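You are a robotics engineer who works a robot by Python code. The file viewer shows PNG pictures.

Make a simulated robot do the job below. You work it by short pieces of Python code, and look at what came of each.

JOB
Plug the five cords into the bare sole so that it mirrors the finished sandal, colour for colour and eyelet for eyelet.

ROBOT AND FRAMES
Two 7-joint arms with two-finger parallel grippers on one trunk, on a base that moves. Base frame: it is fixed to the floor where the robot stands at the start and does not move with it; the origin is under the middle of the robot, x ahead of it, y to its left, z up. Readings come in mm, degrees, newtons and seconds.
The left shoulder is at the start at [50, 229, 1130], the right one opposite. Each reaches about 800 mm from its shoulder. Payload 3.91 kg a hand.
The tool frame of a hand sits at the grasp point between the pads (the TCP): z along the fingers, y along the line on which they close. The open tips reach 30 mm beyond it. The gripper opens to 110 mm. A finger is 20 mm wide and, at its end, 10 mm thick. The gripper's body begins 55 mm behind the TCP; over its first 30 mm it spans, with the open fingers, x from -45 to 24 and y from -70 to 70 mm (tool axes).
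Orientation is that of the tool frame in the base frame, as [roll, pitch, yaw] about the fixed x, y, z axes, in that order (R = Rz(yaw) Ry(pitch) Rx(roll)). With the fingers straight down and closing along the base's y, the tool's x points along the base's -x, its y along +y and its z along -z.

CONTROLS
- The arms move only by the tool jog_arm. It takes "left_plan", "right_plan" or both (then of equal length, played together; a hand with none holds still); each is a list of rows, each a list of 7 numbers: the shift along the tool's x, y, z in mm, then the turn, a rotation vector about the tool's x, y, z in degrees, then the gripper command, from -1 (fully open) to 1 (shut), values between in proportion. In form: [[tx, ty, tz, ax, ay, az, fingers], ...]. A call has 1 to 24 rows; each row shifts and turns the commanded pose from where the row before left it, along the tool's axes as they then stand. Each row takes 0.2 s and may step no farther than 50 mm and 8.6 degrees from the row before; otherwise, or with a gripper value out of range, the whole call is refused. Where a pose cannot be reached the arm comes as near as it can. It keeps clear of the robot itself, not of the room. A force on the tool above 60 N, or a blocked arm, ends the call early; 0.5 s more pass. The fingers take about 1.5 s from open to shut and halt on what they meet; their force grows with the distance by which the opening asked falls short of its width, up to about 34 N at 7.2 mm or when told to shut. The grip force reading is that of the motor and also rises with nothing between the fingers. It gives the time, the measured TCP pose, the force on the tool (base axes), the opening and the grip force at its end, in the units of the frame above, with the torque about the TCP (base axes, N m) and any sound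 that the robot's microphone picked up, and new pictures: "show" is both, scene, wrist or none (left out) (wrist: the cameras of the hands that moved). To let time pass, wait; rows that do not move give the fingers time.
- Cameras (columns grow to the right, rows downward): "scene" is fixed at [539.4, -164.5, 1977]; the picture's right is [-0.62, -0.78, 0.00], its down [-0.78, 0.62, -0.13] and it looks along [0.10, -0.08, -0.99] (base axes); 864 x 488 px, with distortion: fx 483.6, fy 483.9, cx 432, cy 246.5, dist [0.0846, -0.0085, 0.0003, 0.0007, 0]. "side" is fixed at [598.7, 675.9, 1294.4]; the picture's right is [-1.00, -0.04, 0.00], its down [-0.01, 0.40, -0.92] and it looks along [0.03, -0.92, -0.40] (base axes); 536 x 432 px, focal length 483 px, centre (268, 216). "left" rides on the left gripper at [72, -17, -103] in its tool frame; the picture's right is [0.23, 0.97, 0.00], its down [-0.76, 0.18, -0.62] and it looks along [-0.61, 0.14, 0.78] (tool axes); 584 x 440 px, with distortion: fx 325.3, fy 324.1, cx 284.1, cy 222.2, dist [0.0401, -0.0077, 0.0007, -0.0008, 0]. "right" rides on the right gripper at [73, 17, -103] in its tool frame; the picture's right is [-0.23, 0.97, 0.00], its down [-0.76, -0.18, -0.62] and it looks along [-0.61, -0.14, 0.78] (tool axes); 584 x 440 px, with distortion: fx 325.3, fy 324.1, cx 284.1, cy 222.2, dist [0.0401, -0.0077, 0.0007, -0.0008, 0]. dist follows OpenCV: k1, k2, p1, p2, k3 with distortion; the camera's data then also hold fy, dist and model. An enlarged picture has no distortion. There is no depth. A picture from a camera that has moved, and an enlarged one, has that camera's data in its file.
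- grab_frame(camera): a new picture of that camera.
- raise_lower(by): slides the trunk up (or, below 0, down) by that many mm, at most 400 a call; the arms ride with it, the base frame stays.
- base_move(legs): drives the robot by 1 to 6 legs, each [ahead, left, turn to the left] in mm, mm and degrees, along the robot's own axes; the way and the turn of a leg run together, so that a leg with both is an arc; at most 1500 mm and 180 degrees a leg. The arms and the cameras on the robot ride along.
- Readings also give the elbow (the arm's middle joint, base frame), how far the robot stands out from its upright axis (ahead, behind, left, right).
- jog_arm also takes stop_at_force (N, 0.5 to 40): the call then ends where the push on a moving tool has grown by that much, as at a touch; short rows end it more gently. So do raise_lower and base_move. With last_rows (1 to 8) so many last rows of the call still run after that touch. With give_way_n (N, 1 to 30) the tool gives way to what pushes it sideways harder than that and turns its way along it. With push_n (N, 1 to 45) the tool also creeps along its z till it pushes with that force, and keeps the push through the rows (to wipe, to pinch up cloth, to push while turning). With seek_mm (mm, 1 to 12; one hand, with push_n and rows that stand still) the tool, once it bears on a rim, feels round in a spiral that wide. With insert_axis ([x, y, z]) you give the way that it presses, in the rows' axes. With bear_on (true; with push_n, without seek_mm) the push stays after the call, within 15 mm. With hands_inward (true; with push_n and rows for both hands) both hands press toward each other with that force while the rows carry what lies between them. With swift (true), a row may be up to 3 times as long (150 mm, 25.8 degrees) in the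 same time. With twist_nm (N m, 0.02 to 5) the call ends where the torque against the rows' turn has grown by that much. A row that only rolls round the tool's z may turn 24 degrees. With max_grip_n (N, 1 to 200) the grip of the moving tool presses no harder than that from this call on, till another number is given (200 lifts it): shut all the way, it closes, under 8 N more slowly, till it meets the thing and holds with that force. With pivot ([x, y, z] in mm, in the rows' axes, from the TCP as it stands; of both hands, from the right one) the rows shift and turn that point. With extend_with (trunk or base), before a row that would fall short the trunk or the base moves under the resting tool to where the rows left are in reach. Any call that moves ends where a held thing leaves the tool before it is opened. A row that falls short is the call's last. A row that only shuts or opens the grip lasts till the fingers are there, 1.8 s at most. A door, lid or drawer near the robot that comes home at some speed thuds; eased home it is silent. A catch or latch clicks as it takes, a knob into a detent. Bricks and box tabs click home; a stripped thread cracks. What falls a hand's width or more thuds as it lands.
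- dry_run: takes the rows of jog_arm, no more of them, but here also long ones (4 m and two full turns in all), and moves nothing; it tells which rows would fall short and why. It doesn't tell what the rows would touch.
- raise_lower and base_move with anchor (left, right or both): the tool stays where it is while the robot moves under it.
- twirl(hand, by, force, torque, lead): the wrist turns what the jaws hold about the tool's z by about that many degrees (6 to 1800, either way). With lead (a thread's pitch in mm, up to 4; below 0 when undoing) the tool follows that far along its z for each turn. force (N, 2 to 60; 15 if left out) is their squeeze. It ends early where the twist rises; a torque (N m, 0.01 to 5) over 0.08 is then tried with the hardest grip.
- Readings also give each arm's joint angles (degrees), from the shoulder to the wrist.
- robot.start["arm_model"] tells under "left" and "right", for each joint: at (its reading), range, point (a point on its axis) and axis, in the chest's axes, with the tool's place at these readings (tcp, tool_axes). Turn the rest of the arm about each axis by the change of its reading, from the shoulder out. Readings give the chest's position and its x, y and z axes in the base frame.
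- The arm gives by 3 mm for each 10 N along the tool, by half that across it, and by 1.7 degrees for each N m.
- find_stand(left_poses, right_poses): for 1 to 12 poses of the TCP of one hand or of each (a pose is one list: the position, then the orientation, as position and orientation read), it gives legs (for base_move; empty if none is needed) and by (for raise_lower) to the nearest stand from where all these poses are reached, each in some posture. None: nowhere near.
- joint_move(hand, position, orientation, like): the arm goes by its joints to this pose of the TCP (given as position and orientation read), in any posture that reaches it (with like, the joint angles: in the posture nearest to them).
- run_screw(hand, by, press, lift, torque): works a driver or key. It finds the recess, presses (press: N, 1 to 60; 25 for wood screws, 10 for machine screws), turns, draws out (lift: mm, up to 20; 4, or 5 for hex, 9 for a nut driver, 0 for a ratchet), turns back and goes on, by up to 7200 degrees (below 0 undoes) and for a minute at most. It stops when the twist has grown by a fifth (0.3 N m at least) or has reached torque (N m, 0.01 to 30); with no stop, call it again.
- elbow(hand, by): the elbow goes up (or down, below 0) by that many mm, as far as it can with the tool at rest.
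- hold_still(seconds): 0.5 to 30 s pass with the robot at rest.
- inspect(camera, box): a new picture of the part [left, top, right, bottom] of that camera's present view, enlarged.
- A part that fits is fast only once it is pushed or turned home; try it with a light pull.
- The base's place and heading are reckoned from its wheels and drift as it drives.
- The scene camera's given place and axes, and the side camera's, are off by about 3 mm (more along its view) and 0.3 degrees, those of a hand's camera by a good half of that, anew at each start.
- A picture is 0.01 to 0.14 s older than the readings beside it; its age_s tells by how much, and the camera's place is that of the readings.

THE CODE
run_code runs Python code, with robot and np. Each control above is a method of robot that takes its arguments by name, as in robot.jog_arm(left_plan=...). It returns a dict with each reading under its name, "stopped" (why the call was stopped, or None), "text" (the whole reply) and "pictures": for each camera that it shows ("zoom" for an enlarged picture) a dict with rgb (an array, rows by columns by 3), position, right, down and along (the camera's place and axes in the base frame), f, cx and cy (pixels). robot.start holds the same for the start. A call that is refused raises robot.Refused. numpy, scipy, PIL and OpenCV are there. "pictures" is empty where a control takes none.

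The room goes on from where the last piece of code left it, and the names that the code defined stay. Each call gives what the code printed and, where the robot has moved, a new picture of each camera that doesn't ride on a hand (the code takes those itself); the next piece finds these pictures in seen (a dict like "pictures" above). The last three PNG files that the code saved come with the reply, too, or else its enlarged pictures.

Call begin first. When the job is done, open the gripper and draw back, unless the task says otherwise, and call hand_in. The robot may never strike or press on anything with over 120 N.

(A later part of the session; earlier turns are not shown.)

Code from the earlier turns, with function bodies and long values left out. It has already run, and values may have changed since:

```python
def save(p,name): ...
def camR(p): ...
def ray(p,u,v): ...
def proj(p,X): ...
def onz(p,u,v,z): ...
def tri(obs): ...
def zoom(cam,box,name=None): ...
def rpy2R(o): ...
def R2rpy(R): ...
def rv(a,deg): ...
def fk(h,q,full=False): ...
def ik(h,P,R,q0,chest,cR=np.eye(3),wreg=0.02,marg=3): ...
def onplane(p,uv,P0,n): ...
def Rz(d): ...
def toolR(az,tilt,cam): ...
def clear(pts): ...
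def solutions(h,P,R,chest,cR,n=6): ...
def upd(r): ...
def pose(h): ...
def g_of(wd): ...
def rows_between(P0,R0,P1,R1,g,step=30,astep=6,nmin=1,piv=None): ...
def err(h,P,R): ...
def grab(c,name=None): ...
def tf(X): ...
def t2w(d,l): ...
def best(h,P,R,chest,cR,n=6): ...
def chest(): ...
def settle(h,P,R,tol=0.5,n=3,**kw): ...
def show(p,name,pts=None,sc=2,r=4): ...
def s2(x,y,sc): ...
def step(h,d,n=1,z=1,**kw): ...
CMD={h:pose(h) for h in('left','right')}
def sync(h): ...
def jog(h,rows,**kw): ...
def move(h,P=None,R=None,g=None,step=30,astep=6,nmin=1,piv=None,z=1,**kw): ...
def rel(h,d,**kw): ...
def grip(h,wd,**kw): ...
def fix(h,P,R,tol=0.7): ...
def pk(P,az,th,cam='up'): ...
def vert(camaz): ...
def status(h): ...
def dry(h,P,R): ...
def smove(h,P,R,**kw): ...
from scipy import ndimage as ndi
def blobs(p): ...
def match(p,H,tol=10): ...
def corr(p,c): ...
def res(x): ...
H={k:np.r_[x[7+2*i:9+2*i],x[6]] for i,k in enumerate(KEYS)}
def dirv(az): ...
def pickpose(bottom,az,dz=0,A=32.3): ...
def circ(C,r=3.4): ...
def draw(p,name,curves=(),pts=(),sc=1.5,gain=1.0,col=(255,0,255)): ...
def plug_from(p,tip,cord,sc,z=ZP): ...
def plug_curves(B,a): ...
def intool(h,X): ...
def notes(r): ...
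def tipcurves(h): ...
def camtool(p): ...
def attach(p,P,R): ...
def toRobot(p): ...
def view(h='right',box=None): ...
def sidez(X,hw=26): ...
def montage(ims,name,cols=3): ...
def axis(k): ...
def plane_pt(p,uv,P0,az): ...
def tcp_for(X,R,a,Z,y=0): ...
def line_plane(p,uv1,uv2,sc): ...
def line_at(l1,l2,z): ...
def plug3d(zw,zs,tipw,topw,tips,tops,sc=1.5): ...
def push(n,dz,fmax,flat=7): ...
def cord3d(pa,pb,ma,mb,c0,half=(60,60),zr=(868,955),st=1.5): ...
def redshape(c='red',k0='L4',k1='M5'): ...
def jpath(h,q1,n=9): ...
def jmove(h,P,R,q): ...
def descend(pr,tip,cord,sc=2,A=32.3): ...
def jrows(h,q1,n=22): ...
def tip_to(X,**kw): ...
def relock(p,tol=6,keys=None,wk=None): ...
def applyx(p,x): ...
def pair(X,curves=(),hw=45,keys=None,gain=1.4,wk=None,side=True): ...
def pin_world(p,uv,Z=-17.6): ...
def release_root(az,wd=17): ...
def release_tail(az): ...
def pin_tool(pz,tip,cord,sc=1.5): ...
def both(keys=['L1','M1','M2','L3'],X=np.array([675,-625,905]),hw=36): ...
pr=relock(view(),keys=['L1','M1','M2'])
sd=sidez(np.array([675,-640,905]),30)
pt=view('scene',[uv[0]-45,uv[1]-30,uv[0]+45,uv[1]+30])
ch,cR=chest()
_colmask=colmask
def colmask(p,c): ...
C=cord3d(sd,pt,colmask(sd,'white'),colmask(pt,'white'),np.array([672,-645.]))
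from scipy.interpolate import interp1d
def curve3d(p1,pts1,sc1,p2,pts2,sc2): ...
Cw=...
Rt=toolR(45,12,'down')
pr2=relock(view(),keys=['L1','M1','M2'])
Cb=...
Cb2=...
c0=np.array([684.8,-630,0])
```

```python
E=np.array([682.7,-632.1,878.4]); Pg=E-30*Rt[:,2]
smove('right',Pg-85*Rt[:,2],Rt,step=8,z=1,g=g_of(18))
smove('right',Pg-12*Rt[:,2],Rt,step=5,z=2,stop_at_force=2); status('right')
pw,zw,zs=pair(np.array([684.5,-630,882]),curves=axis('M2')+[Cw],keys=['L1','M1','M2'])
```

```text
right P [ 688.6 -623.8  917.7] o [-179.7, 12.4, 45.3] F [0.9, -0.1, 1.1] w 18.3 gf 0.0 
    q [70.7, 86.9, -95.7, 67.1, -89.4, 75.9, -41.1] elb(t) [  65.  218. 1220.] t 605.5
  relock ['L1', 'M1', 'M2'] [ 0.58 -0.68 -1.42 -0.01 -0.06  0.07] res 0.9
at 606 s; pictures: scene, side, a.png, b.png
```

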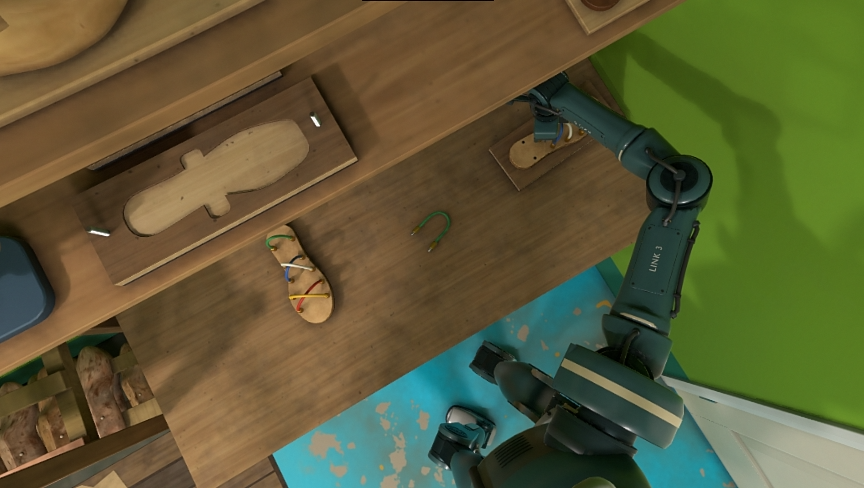

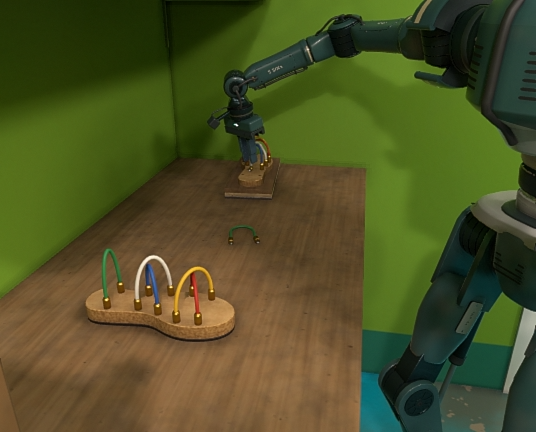

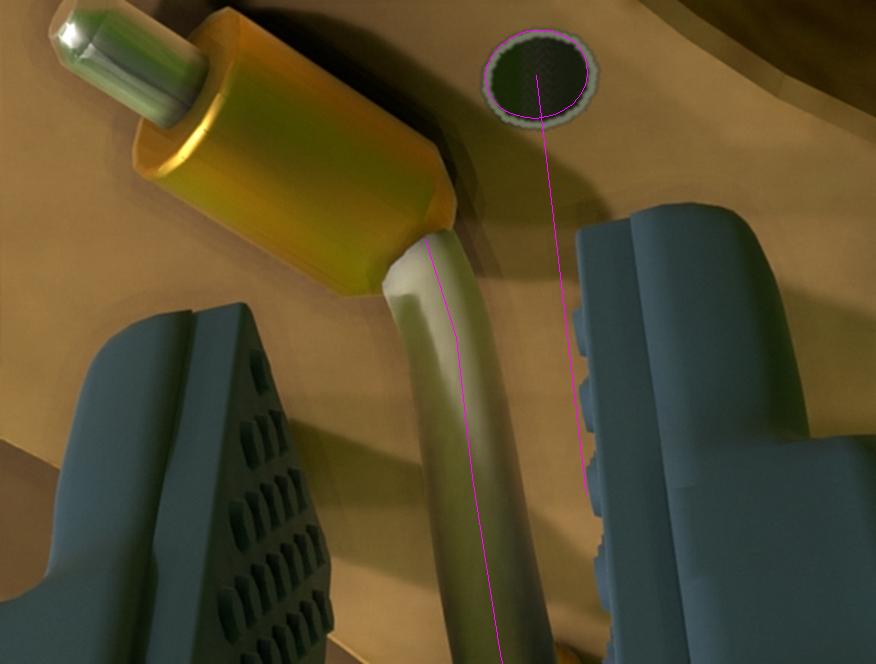

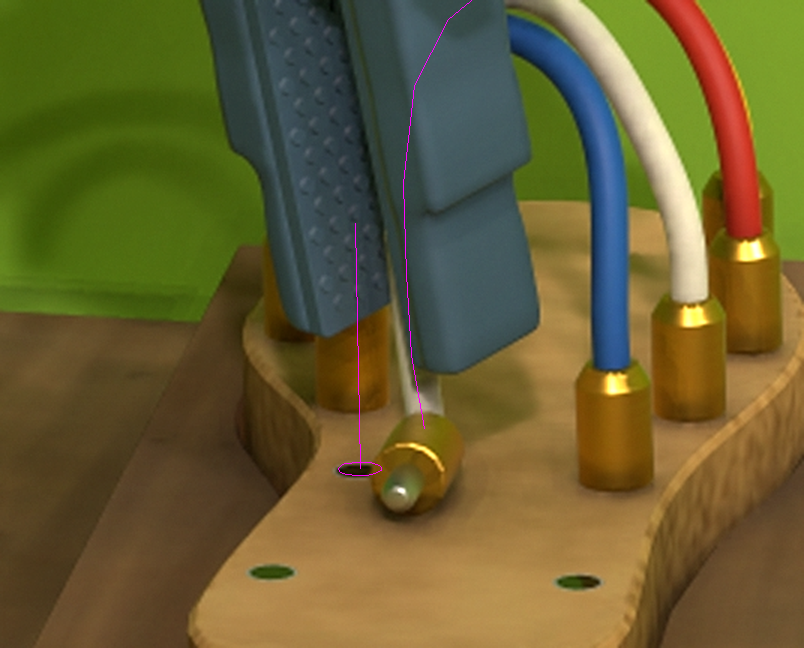

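```python
move('right',Pg-1.0*Rt[:,2]+0.8*dirv(315),Rt,step=2,z=2,stop_at_force=1.5); status('right')
zs0=sidez(np.array([684.5,-630,882]),20); show(zs0,'c.png',sc=1.2)
grip('right',0); status('right')
pw,zw,zs=pair(np.array([684.5,-630,878]),curves=axis('M2'),keys=['L1','M1','M2'])
```

```text
right P [ 687.8 -625.6  907.7] o [-179.7, 12.4, 45.3] F [-0.7, -0.9, 0.4] w 18.3 gf 0.0 
    q [69.4, 86.3, -96.3, 66.2, -88.6, 74.2, -41.4] elb(t) [  66.  219. 1217.] t 607.3
right P [ 687.8 -625.6  907.8] o [-179.7, 12.4, 45.3] F [0.2, -0.2, 0.5] w 4.5 gf 34.6 
    q [69.4, 86.3, -96.3, 66.2, -88.6, 74.2, -41.4] elb(t) [  66.  219. 1217.] t 608.3
  relock ['L1', 'M1', 'M2'] [-0.56  0.06 -0.34  0.    0.01  0.04] res 0.7
at 608 s; pictures: scene, side, c.png, a.png, b.png
```

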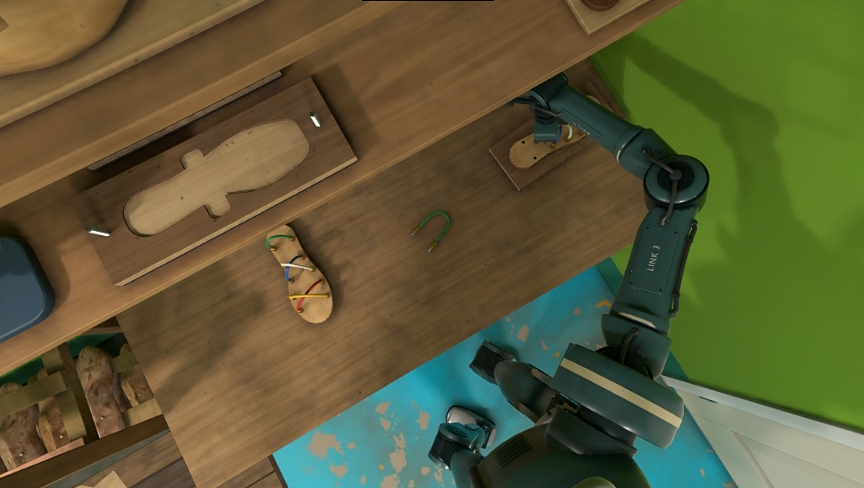

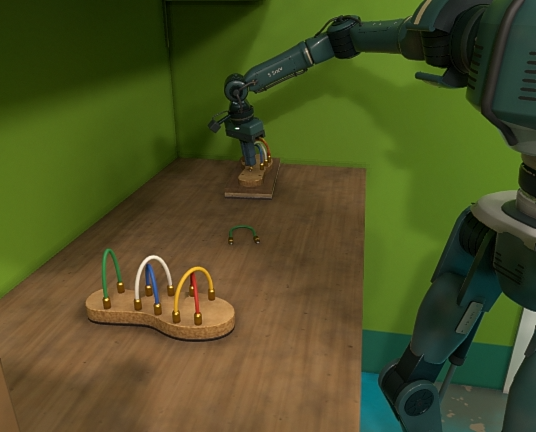

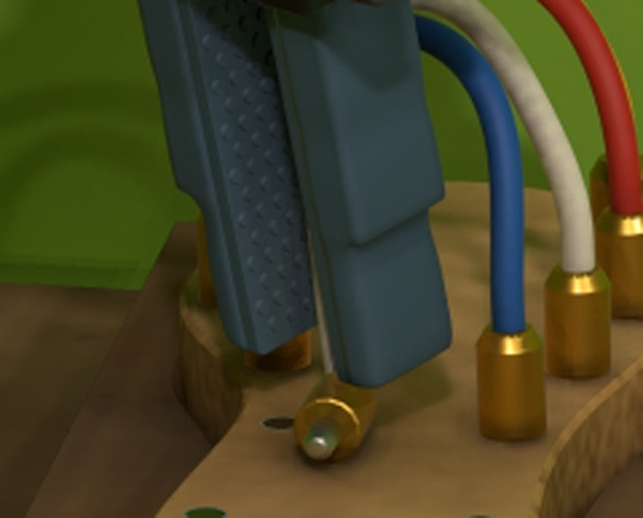

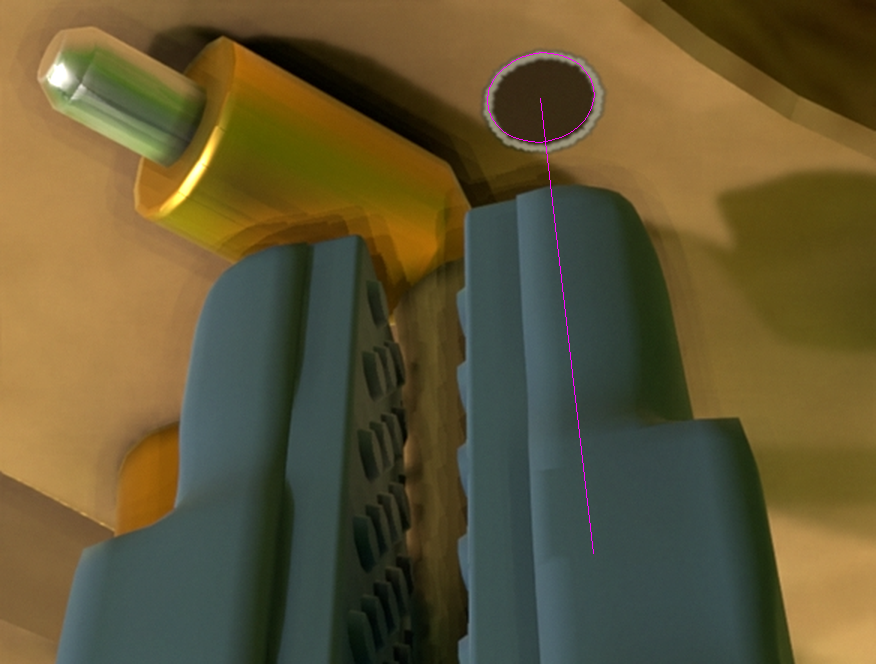

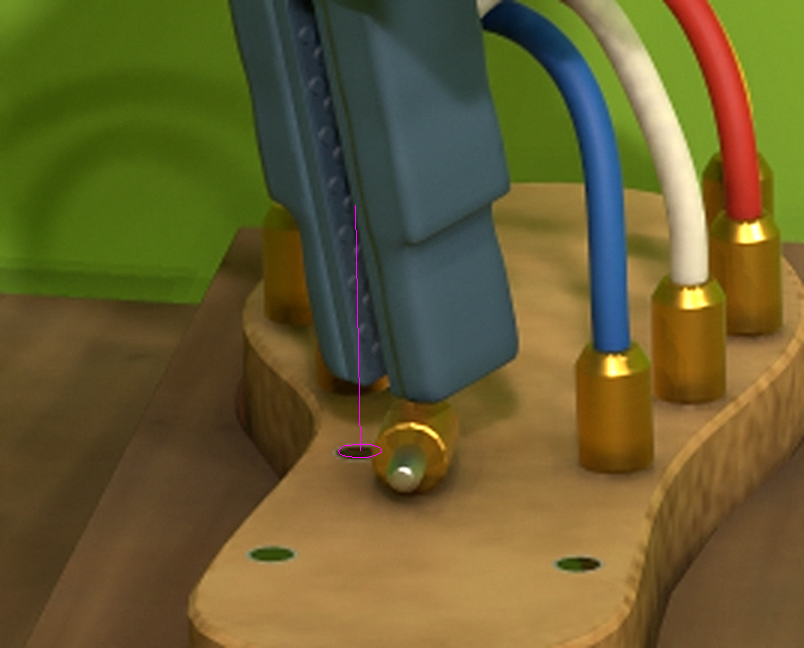

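```python
Pg0=CMD['right'][0].copy()
move('right',Pg0+[0,0,12],step=2,z=1); status('right')
move('right',Pg0+[14,5,12],step=2,z=1); status('right')
move('right',Pg0+[15,1,0.5],step=2,z=2); status('right')
pr=relock(view(),keys=['L1','M1']); show(pr,'a.png',sc=2)
sd=sidez(np.array([680,-630,895]),30); show(sd,'b.png',sc=1.5)
```

```text
right P [ 688.7 -624.4  919.2] o [-179.7, 12.4, 45.3] F [0.1, -0.3, -0.5] w 4.5 gf 33.7 
    q [70.5, 87.1, -95.1, 67.0, -89.5, 76.3, -41.4] elb(t) [  61.  215. 1218.] t 609.8
right P [ 701.1 -621.2  919.8] o [-179.7, 12.4, 45.3] F [-0.1, -0.7, -0.4] w 4.5 gf 34.1 
    q [70.7, 84.6, -94.5, 64.1, -89.5, 77.1, -41.8] elb(t) [  73.  223. 1216.] t 611.7
right P [ 701.5 -624.8  907.8] o [-179.7, 12.4, 45.3] F [0.0, -0.7, 0.2] w 4.5 gf 33.6 
    q [69.1, 83.4, -95.1, 61.7, -88.3, 75.1, -43.0] elb(t) [  76.  230. 1215.] t 613.6
  relock ['L1', 'M1'] [ 0.66  0.12 -0.85  0.01 -0.05  0.08] res 1.1
at 614 s; pictures: scene, side, a.png, b.png
```

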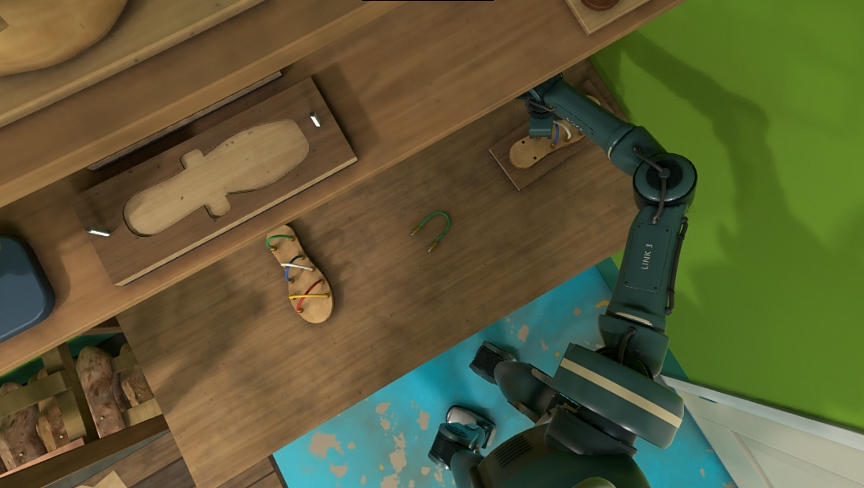

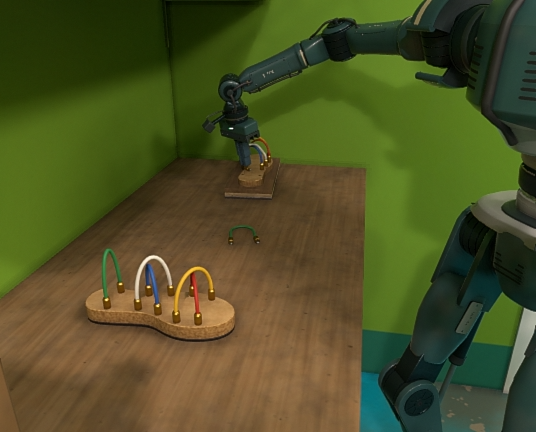

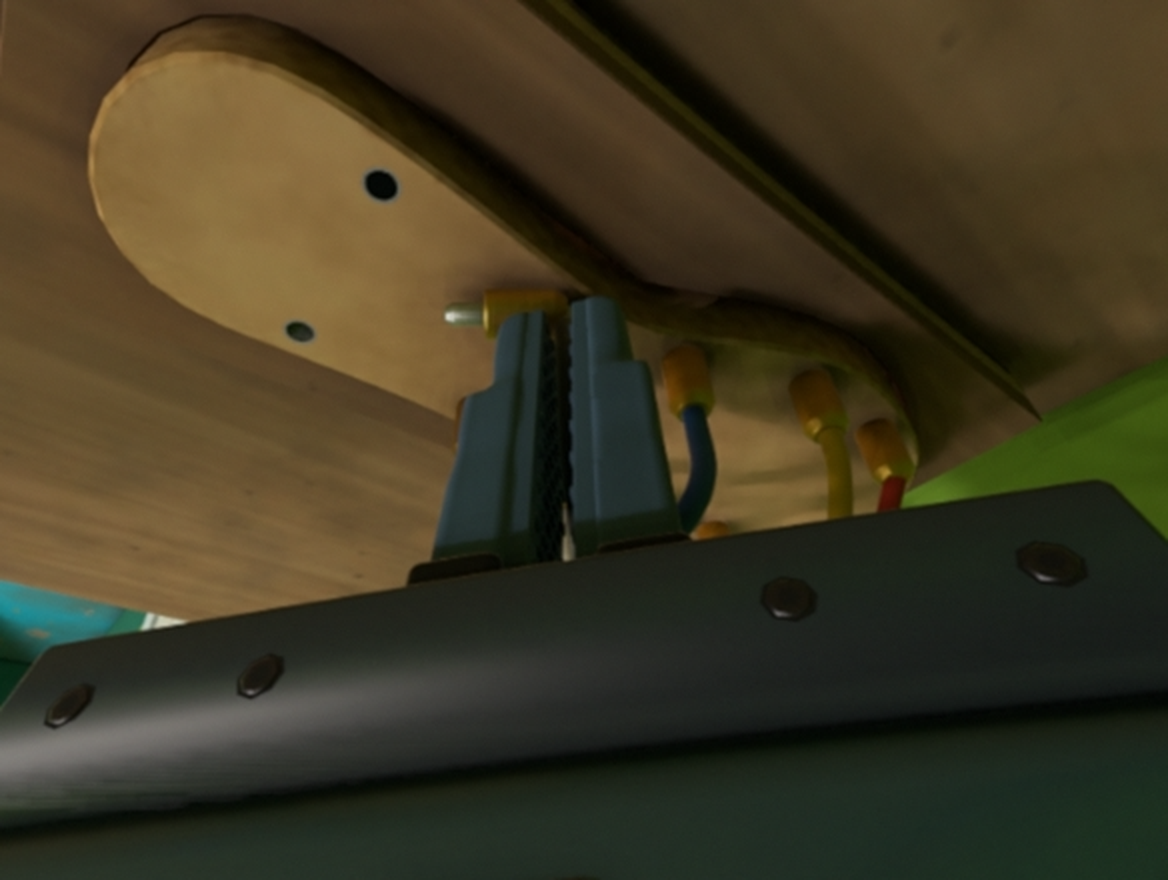

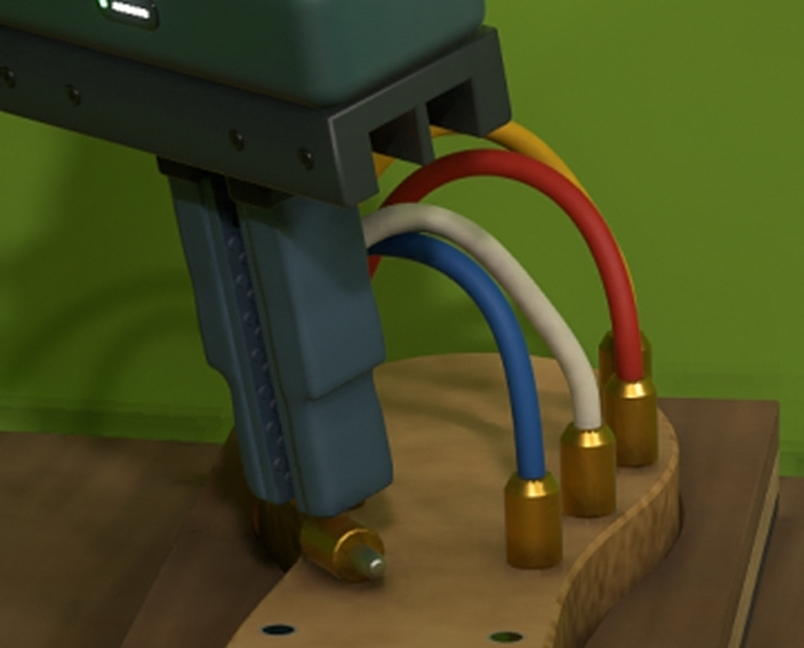

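```python
print(plug_from(pr,(446,315),(568,311),2,z=870))
move('right',Pg0+[3,-2,0.0],step=2,z=2); status('right')
pw,zw,zs=pair(np.array([682,-622,872]),curves=axis('M2'),keys=['L1','M1'])
```

```text
(array([ 690.3 , -614.66,  870.  ]), np.float64(122.63632803486298))
right P [ 689.7 -628.3  907.4] o [-179.7, 12.5, 45.3] F [0.3, -0.7, 1.3] w 4.5 gf 33.3 
    q [68.4, 85.7, -95.2, 64.7, -88.4, 74.3, -42.3] elb(t) [  67.  220. 1216.] t 615.5
  relock ['L1', 'M1'] [-1.29 -0.56  0.46 -0.02  0.06  0.08] res 0.8
at 616 s; pictures: scene, side, a.png, b.png
```

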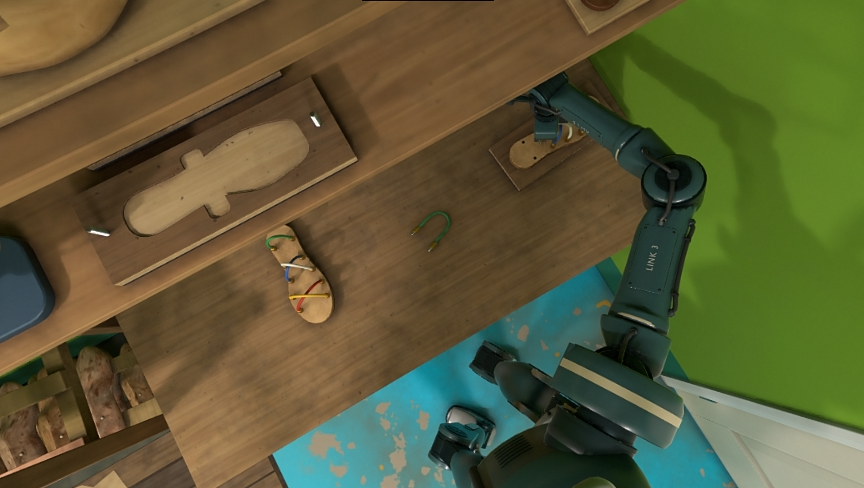

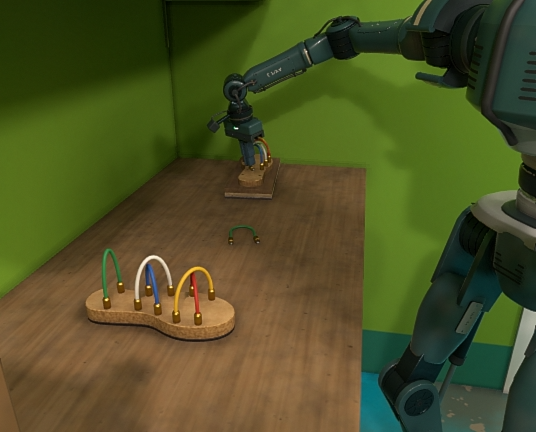

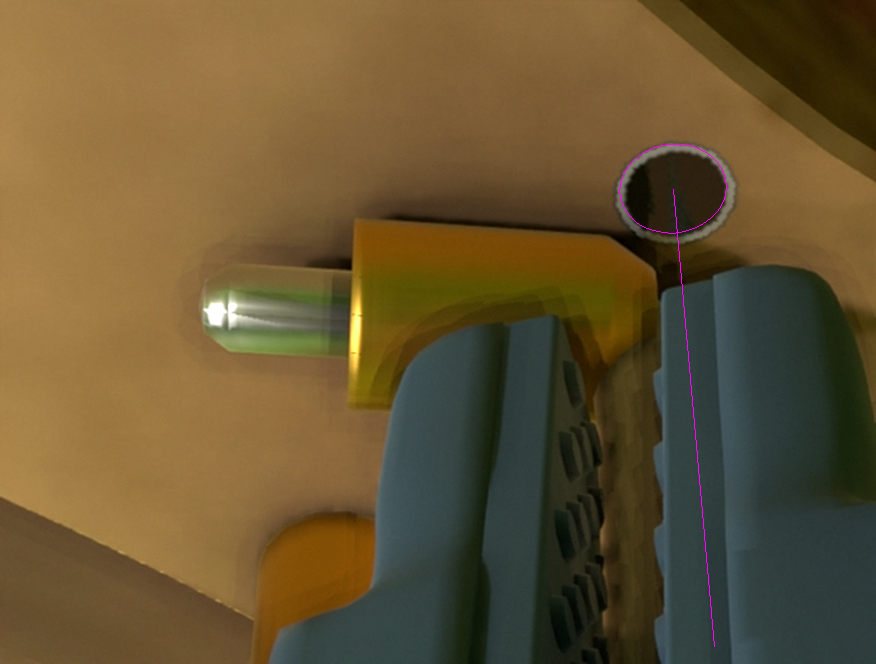

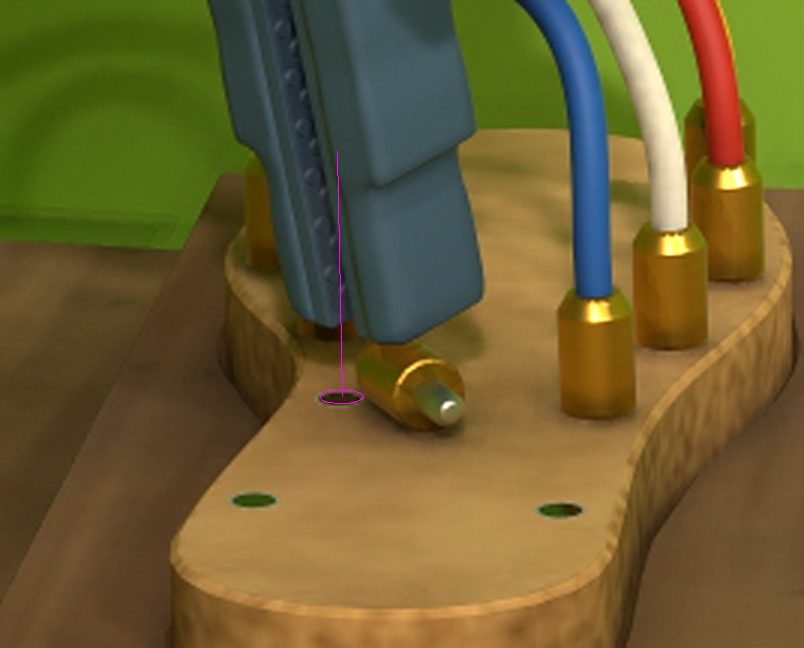

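```python
grip('right',18)
move('right',CMD['right'][0]-14*Rt[:,2],step=3,z=3); status('right')
pw,zw,zs=pair(np.array([682,-626,876]),curves=axis('M2'),keys=['L1','M1','M2'])
```

```text
right P [ 692.6 -626.5  921.1] o [-179.7, 12.4, 45.3] F [-0.4, 0.3, -0.7] w 17.9 gf 0.1 
    q [69.7, 86.4, -93.8, 65.6, -89.5, 76.7, -42.1] elb(t) [  65.  218. 1218.] t 618.5
  relock ['L1', 'M1', 'M2'] [-0.58 -0.31  0.42  0.01  0.04  0.1 ] res 0.8
at 619 s; pictures: scene, side, a.png, b.png
```

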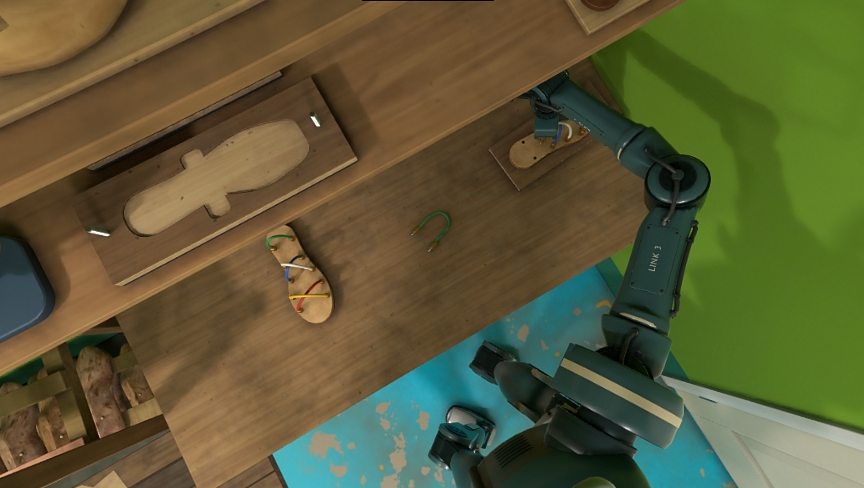

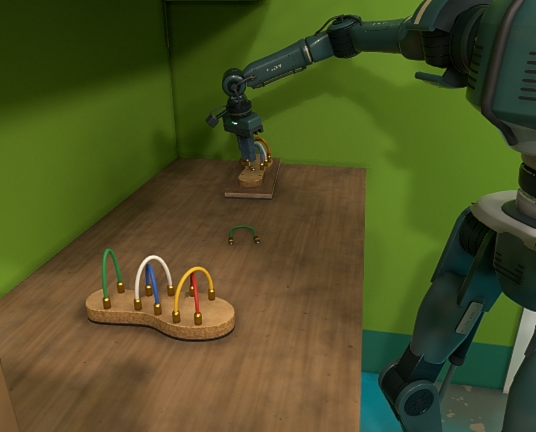

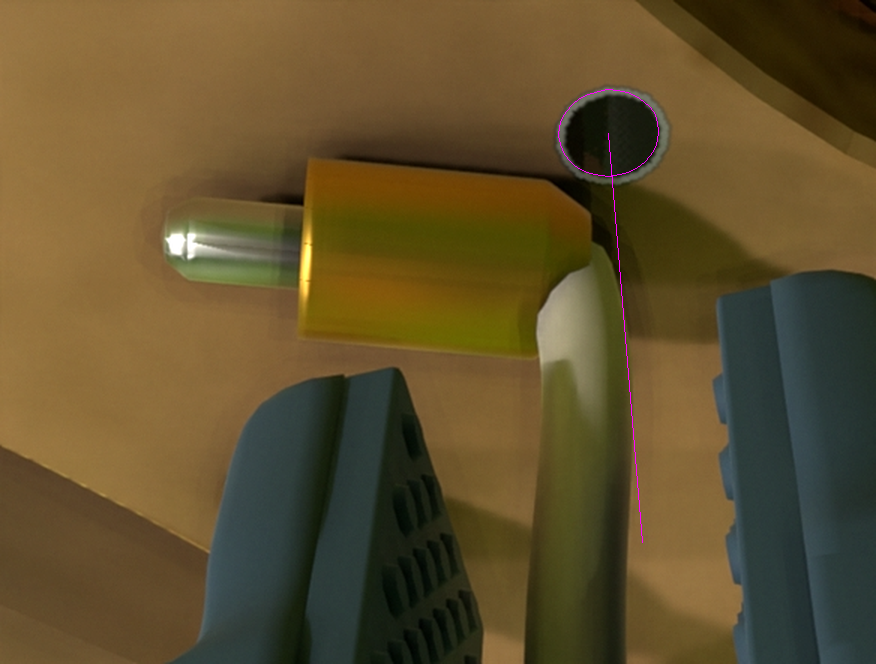

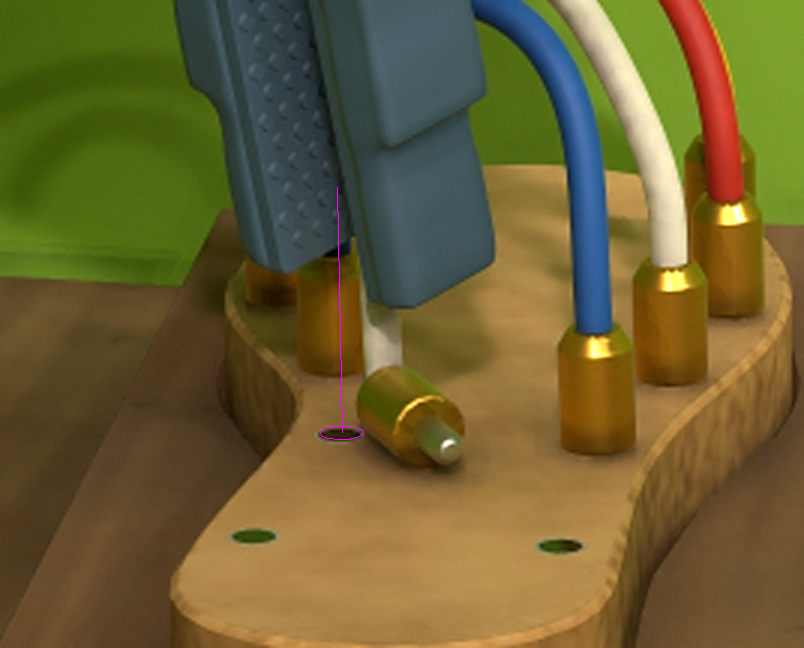

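```python
l1=line_plane(zw,(586,380),(578,620),1.5); l2=line_plane(zs,(383,365),(382,315),1.5)
for z in (872,876,880,885): print(line_at(l1,l2,z))
print(plug_from(zw,(165,240),(575,272),1.5,z=870), onz(zw,*s2(575,272,1.5),870))
G=line_at(l1,l2,879); G[2]=876.5
Rins=toolR(30,30,'down'); Pg=tcp_for(G,Rins,25.1,-16.3,0.6); print(Pg)
print(dry('right',Pg-14*Rins[:,2],Rins))
smove('right',Pg-14*Rins[:,2],Rins,step=4,astep=3,z=2,stop_at_force=2); status('right')
pw,zw,zs=pair(G,curves=axis('M2')+[np.array([G,G+[0,0,20]])],keys=['L1','M1','M2'])
```

```text
[ 687.8  -634.31  872.  ]
[ 687.8  -634.02  876.  ]
[ 687.8  -633.72  880.  ]
[ 687.79 -633.35  885.  ]
(array([ 679.74, -617.85,  870.  ]), np.float64(115.04471194903579)) [ 687.15 -633.69  870.  ]
[ 701.61 -625.12  901.6 ]
True
right P [ 705.6 -620.6  911.3] o [179.9, 30.2, 30.1] F [0.0, 0.3, 1.2] w 17.9 gf 0.1 
    q [69.3, 68.2, -95.6, 41.2, -93.2, 92.9, -33.5] elb(t) [ 124.  288. 1187.] t 620.7
  relock ['L1', 'M1', 'M2'] [-0.57 -0.52 -0.71  0.05 -0.01  0.08] res 1.0
at 621 s; pictures: scene, side, a.png, b.png
```

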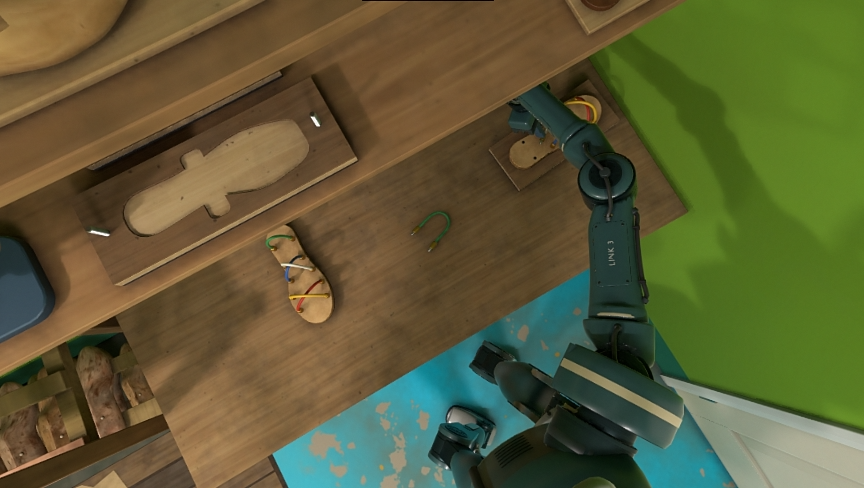

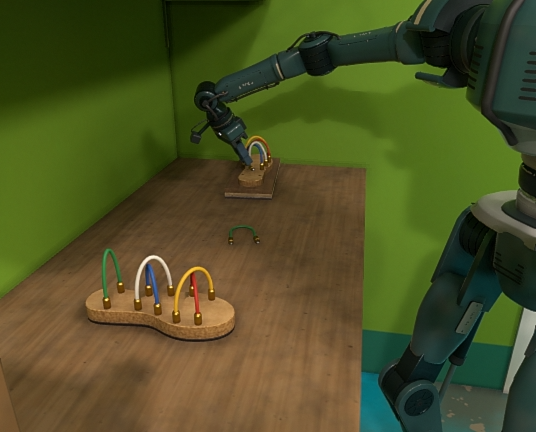

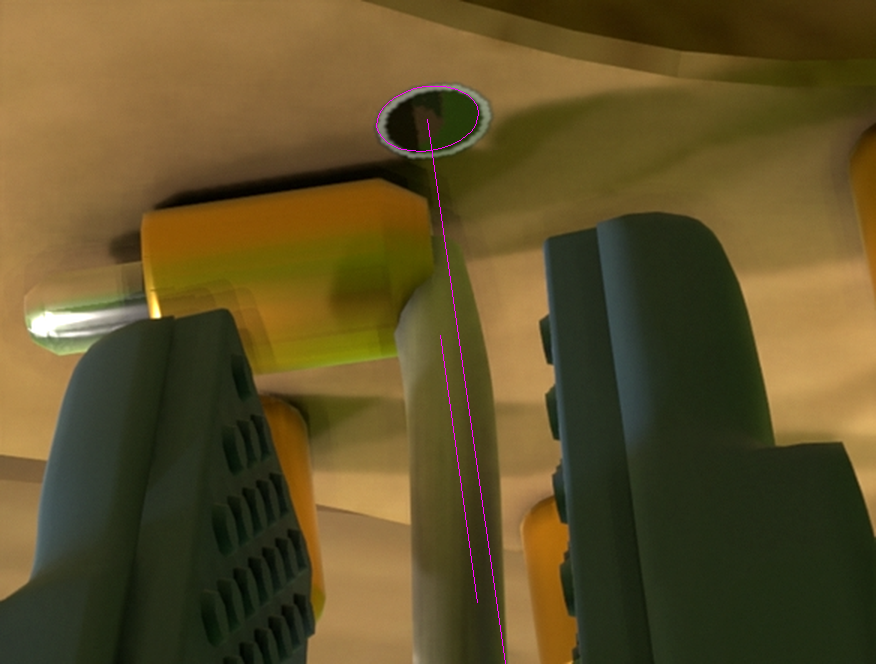

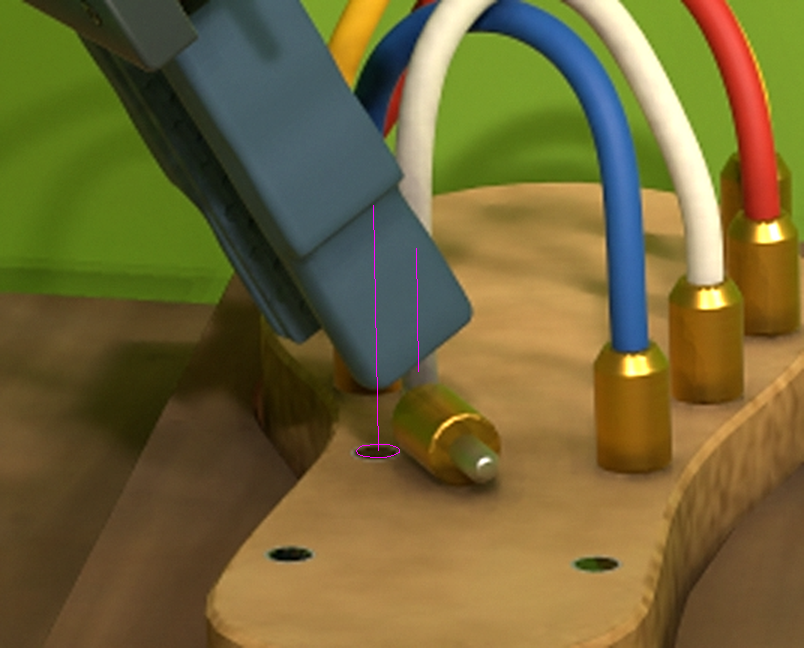

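```python
sag=np.array([2.0,-0.5,2.2])
move('right',Pg+sag+1.0*dirv(300)-3*Rins[:,2],Rins,step=2,z=1,stop_at_force=1.5); status('right')
move('right',Pg+sag+1.0*dirv(300),Rins,step=1,z=2,stop_at_force=1.5); status('right')
pw,zw,zs=pair(G,curves=axis('M2')+[np.array([G,G+[0,0,20]])],keys=['L1','M1','M2'])
```

```text
right P [ 703.5 -623.7  906.5] o [179.9, 30.1, 30.2] F [0.0, 0.8, 0.0] w 17.9 gf 0.0 
    q [68.2, 68.0, -95.6, 40.2, -92.7, 91.8, -34.3] elb(t) [ 124.  289. 1181.] t 622.1
right P [ 703.9 -624.5  903.1] o [179.9, 30.1, 30.2] F [0.8, 0.9, 0.4] w 17.9 gf 0.0 
    q [67.8, 67.9, -95.6, 39.8, -92.5, 91.5, -34.4] elb(t) [ 125.  287. 1180.] t 623.3
  relock ['L1', 'M1', 'M2'] [ 0.1  -0.14  0.52  0.08  0.04  0.2 ] res 1.8
at 623 s; pictures: scene, side, a.png, b.png
```

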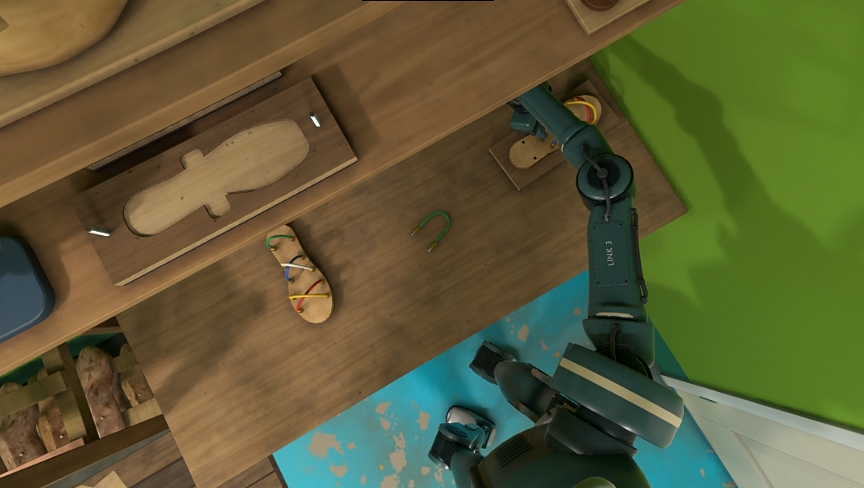

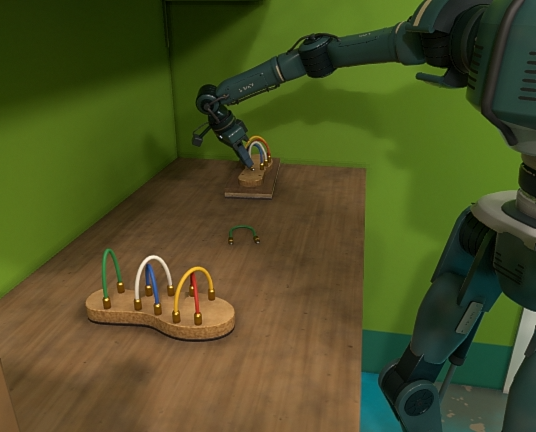

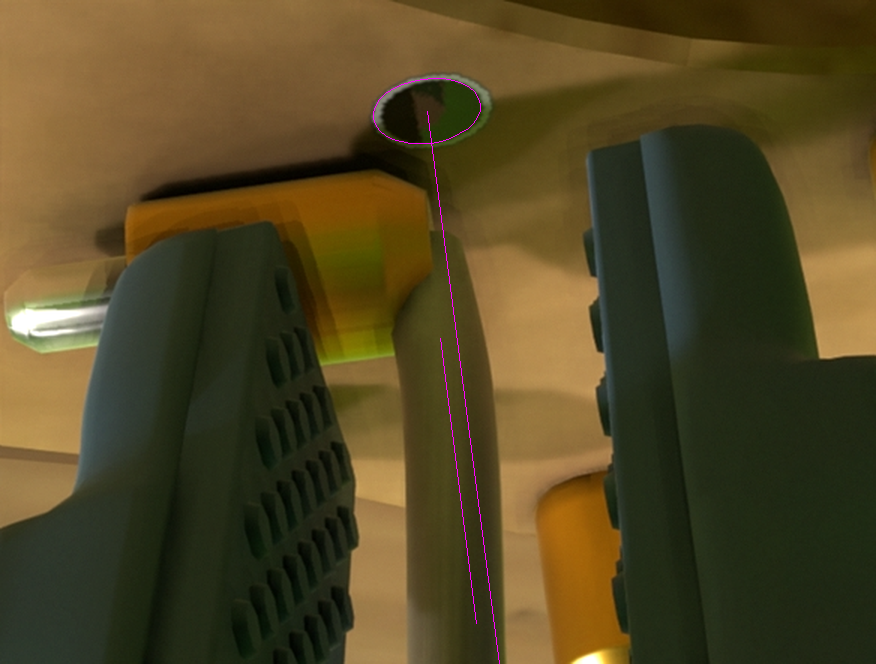

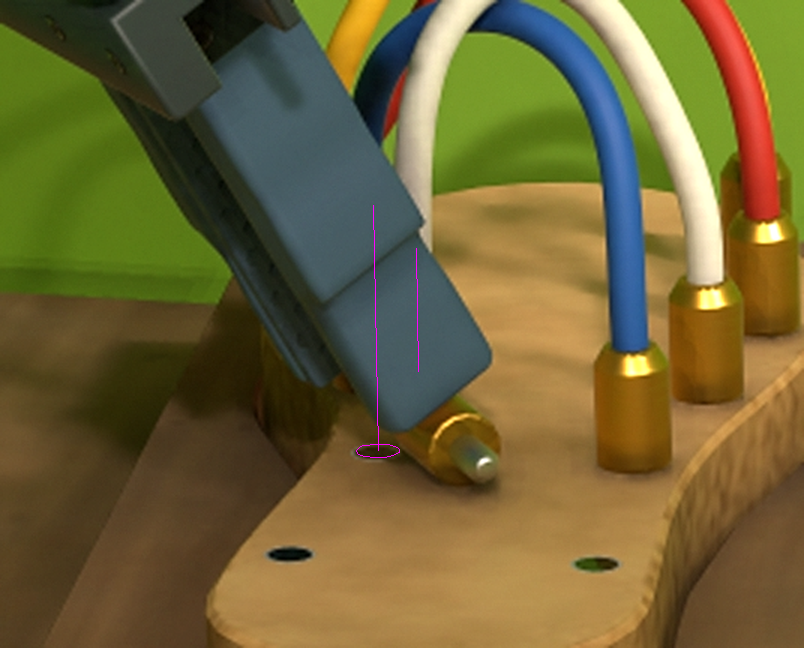

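```python
move('right',CMD['right'][0]+2.2*Rins[:,2],Rins,step=0.8,z=2,stop_at_force=1.5); status('right')
grip('right',0); status('right')
Pg1=CMD['right'][0].copy(); print(Pg1)
d=H['M2'][:2]-np.array([687.5,-633.9])
move('right',Pg1+[0,0,16],step=3,z=0)
move('right',Pg1+[d[0],d[1],28],step=3,z=3); status('right')
robot.hold_still(seconds=1.0)
pw,zw,zs=pair(H['M2']+[0,0,14],curves=axis('M2'),keys=['L1','M1','M2'],wk='M2')
```

```text
>> stopped in row 3 (right hand): touch
right P [ 701.8 -625.5  902.1] o [179.9, 30.1, 30.1] F [0.4, -0.1, 0.0] w 17.9 gf 0.1 
    q [67.6, 67.9, -95.6, 40.0, -92.5, 91.3, -34.3] elb(t) [ 125.  287. 1180.] t 624.4
right P [ 701.8 -625.4  902. ] o [179.9, 30.1, 30.2] F [0.0, -0.5, -0.9] w 4.7 gf 33.7 
    q [67.6, 67.9, -95.6, 40.0, -92.5, 91.3, -34.3] elb(t) [ 125.  287. 1180.] t 625.1
[ 701.8 -625.5  902.1]
right P [ 708.8 -625.9  931.5] o [179.9, 30.1, 30.2] F [0.6, -0.3, -1.5] w 4.7 gf 33.4 
    q [71.7, 68.9, -95.0, 41.0, -94.9, 95.2, -34.8] elb(t) [ 122.  285. 1189.] t 628.3
  relock ['L1', 'M1', 'M2'] [ 0.48 -1.16 -0.89 -0.02 -0.06  0.11] res 0.8
at 629 s; pictures: scene, side, a.png, b.png
```

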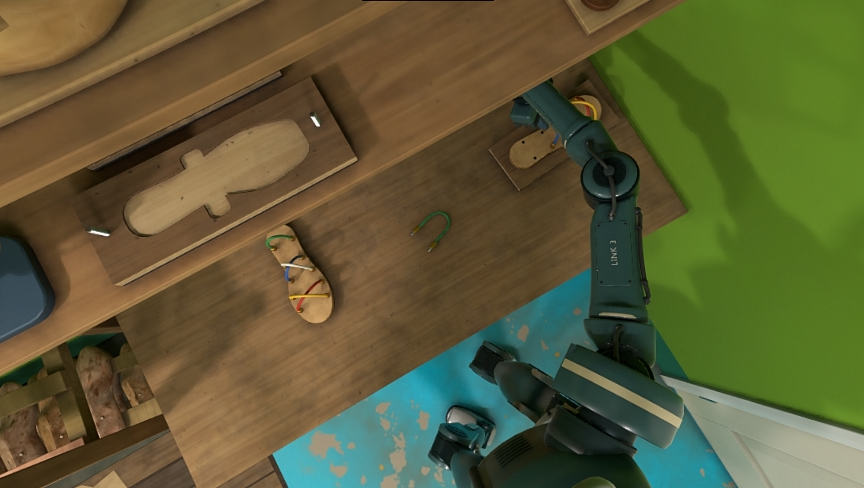

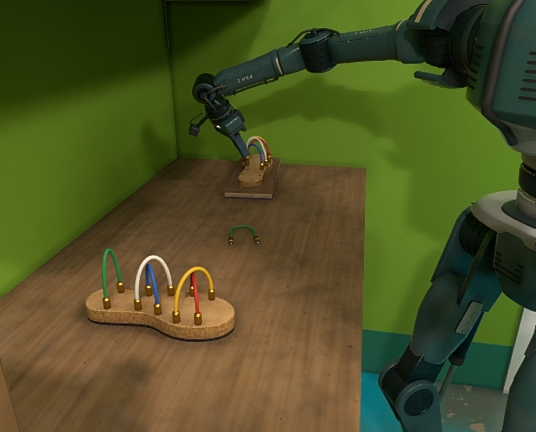

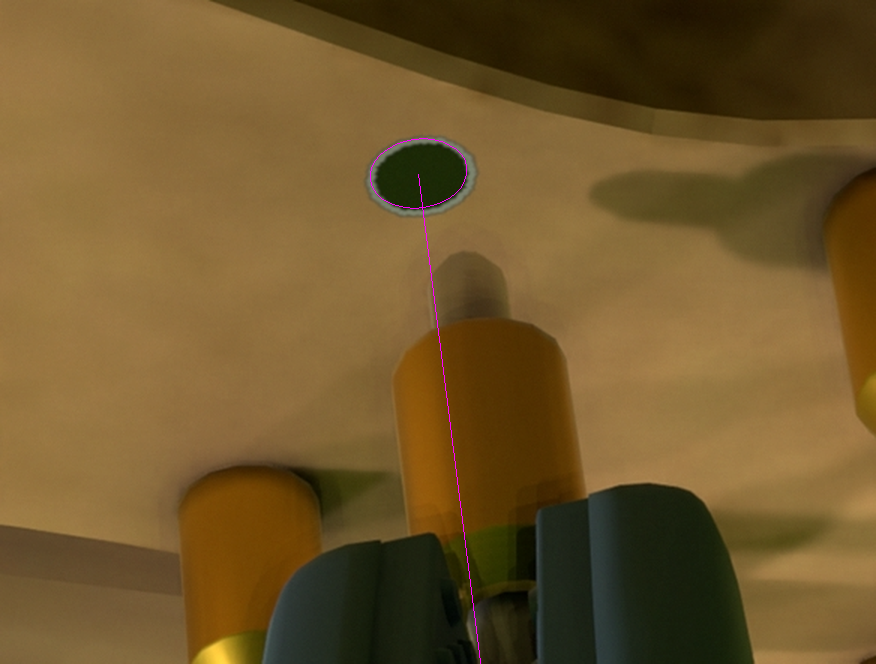

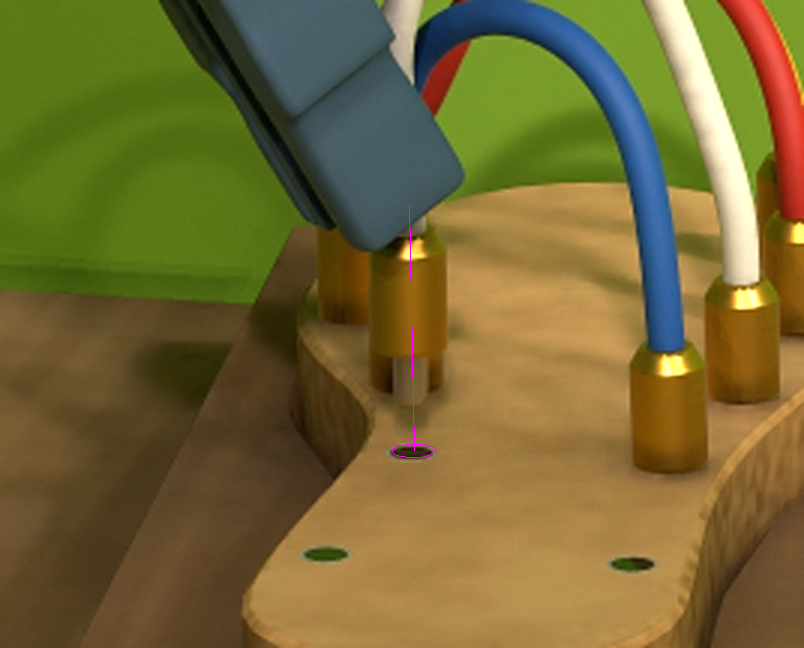

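```python
rel('right',[-0.2,2.5,-5],step=1,z=3); status('right')
robot.hold_still(seconds=0.7)
pw,zw,zs=pair(H['M2']+[0,0,14],curves=axis('M2'),keys=['L1','M1','M2'],wk='M2')
```

```text
right P [ 709.6 -619.5  925.6] o [179.9, 30.1, 30.1] F [0.9, 0.8, -0.1] w 4.7 gf 34.1 
    q [70.9, 68.6, -94.9, 41.4, -94.5, 94.7, -33.9] elb(t) [ 124.  283. 1187.] t 631.2
  relock ['L1', 'M1', 'M2'] [-2.08  0.74 -1.85 -0.01  0.03 -0.01] res 2.2
at 632 s; pictures: scene, side, a.png, b.png
```

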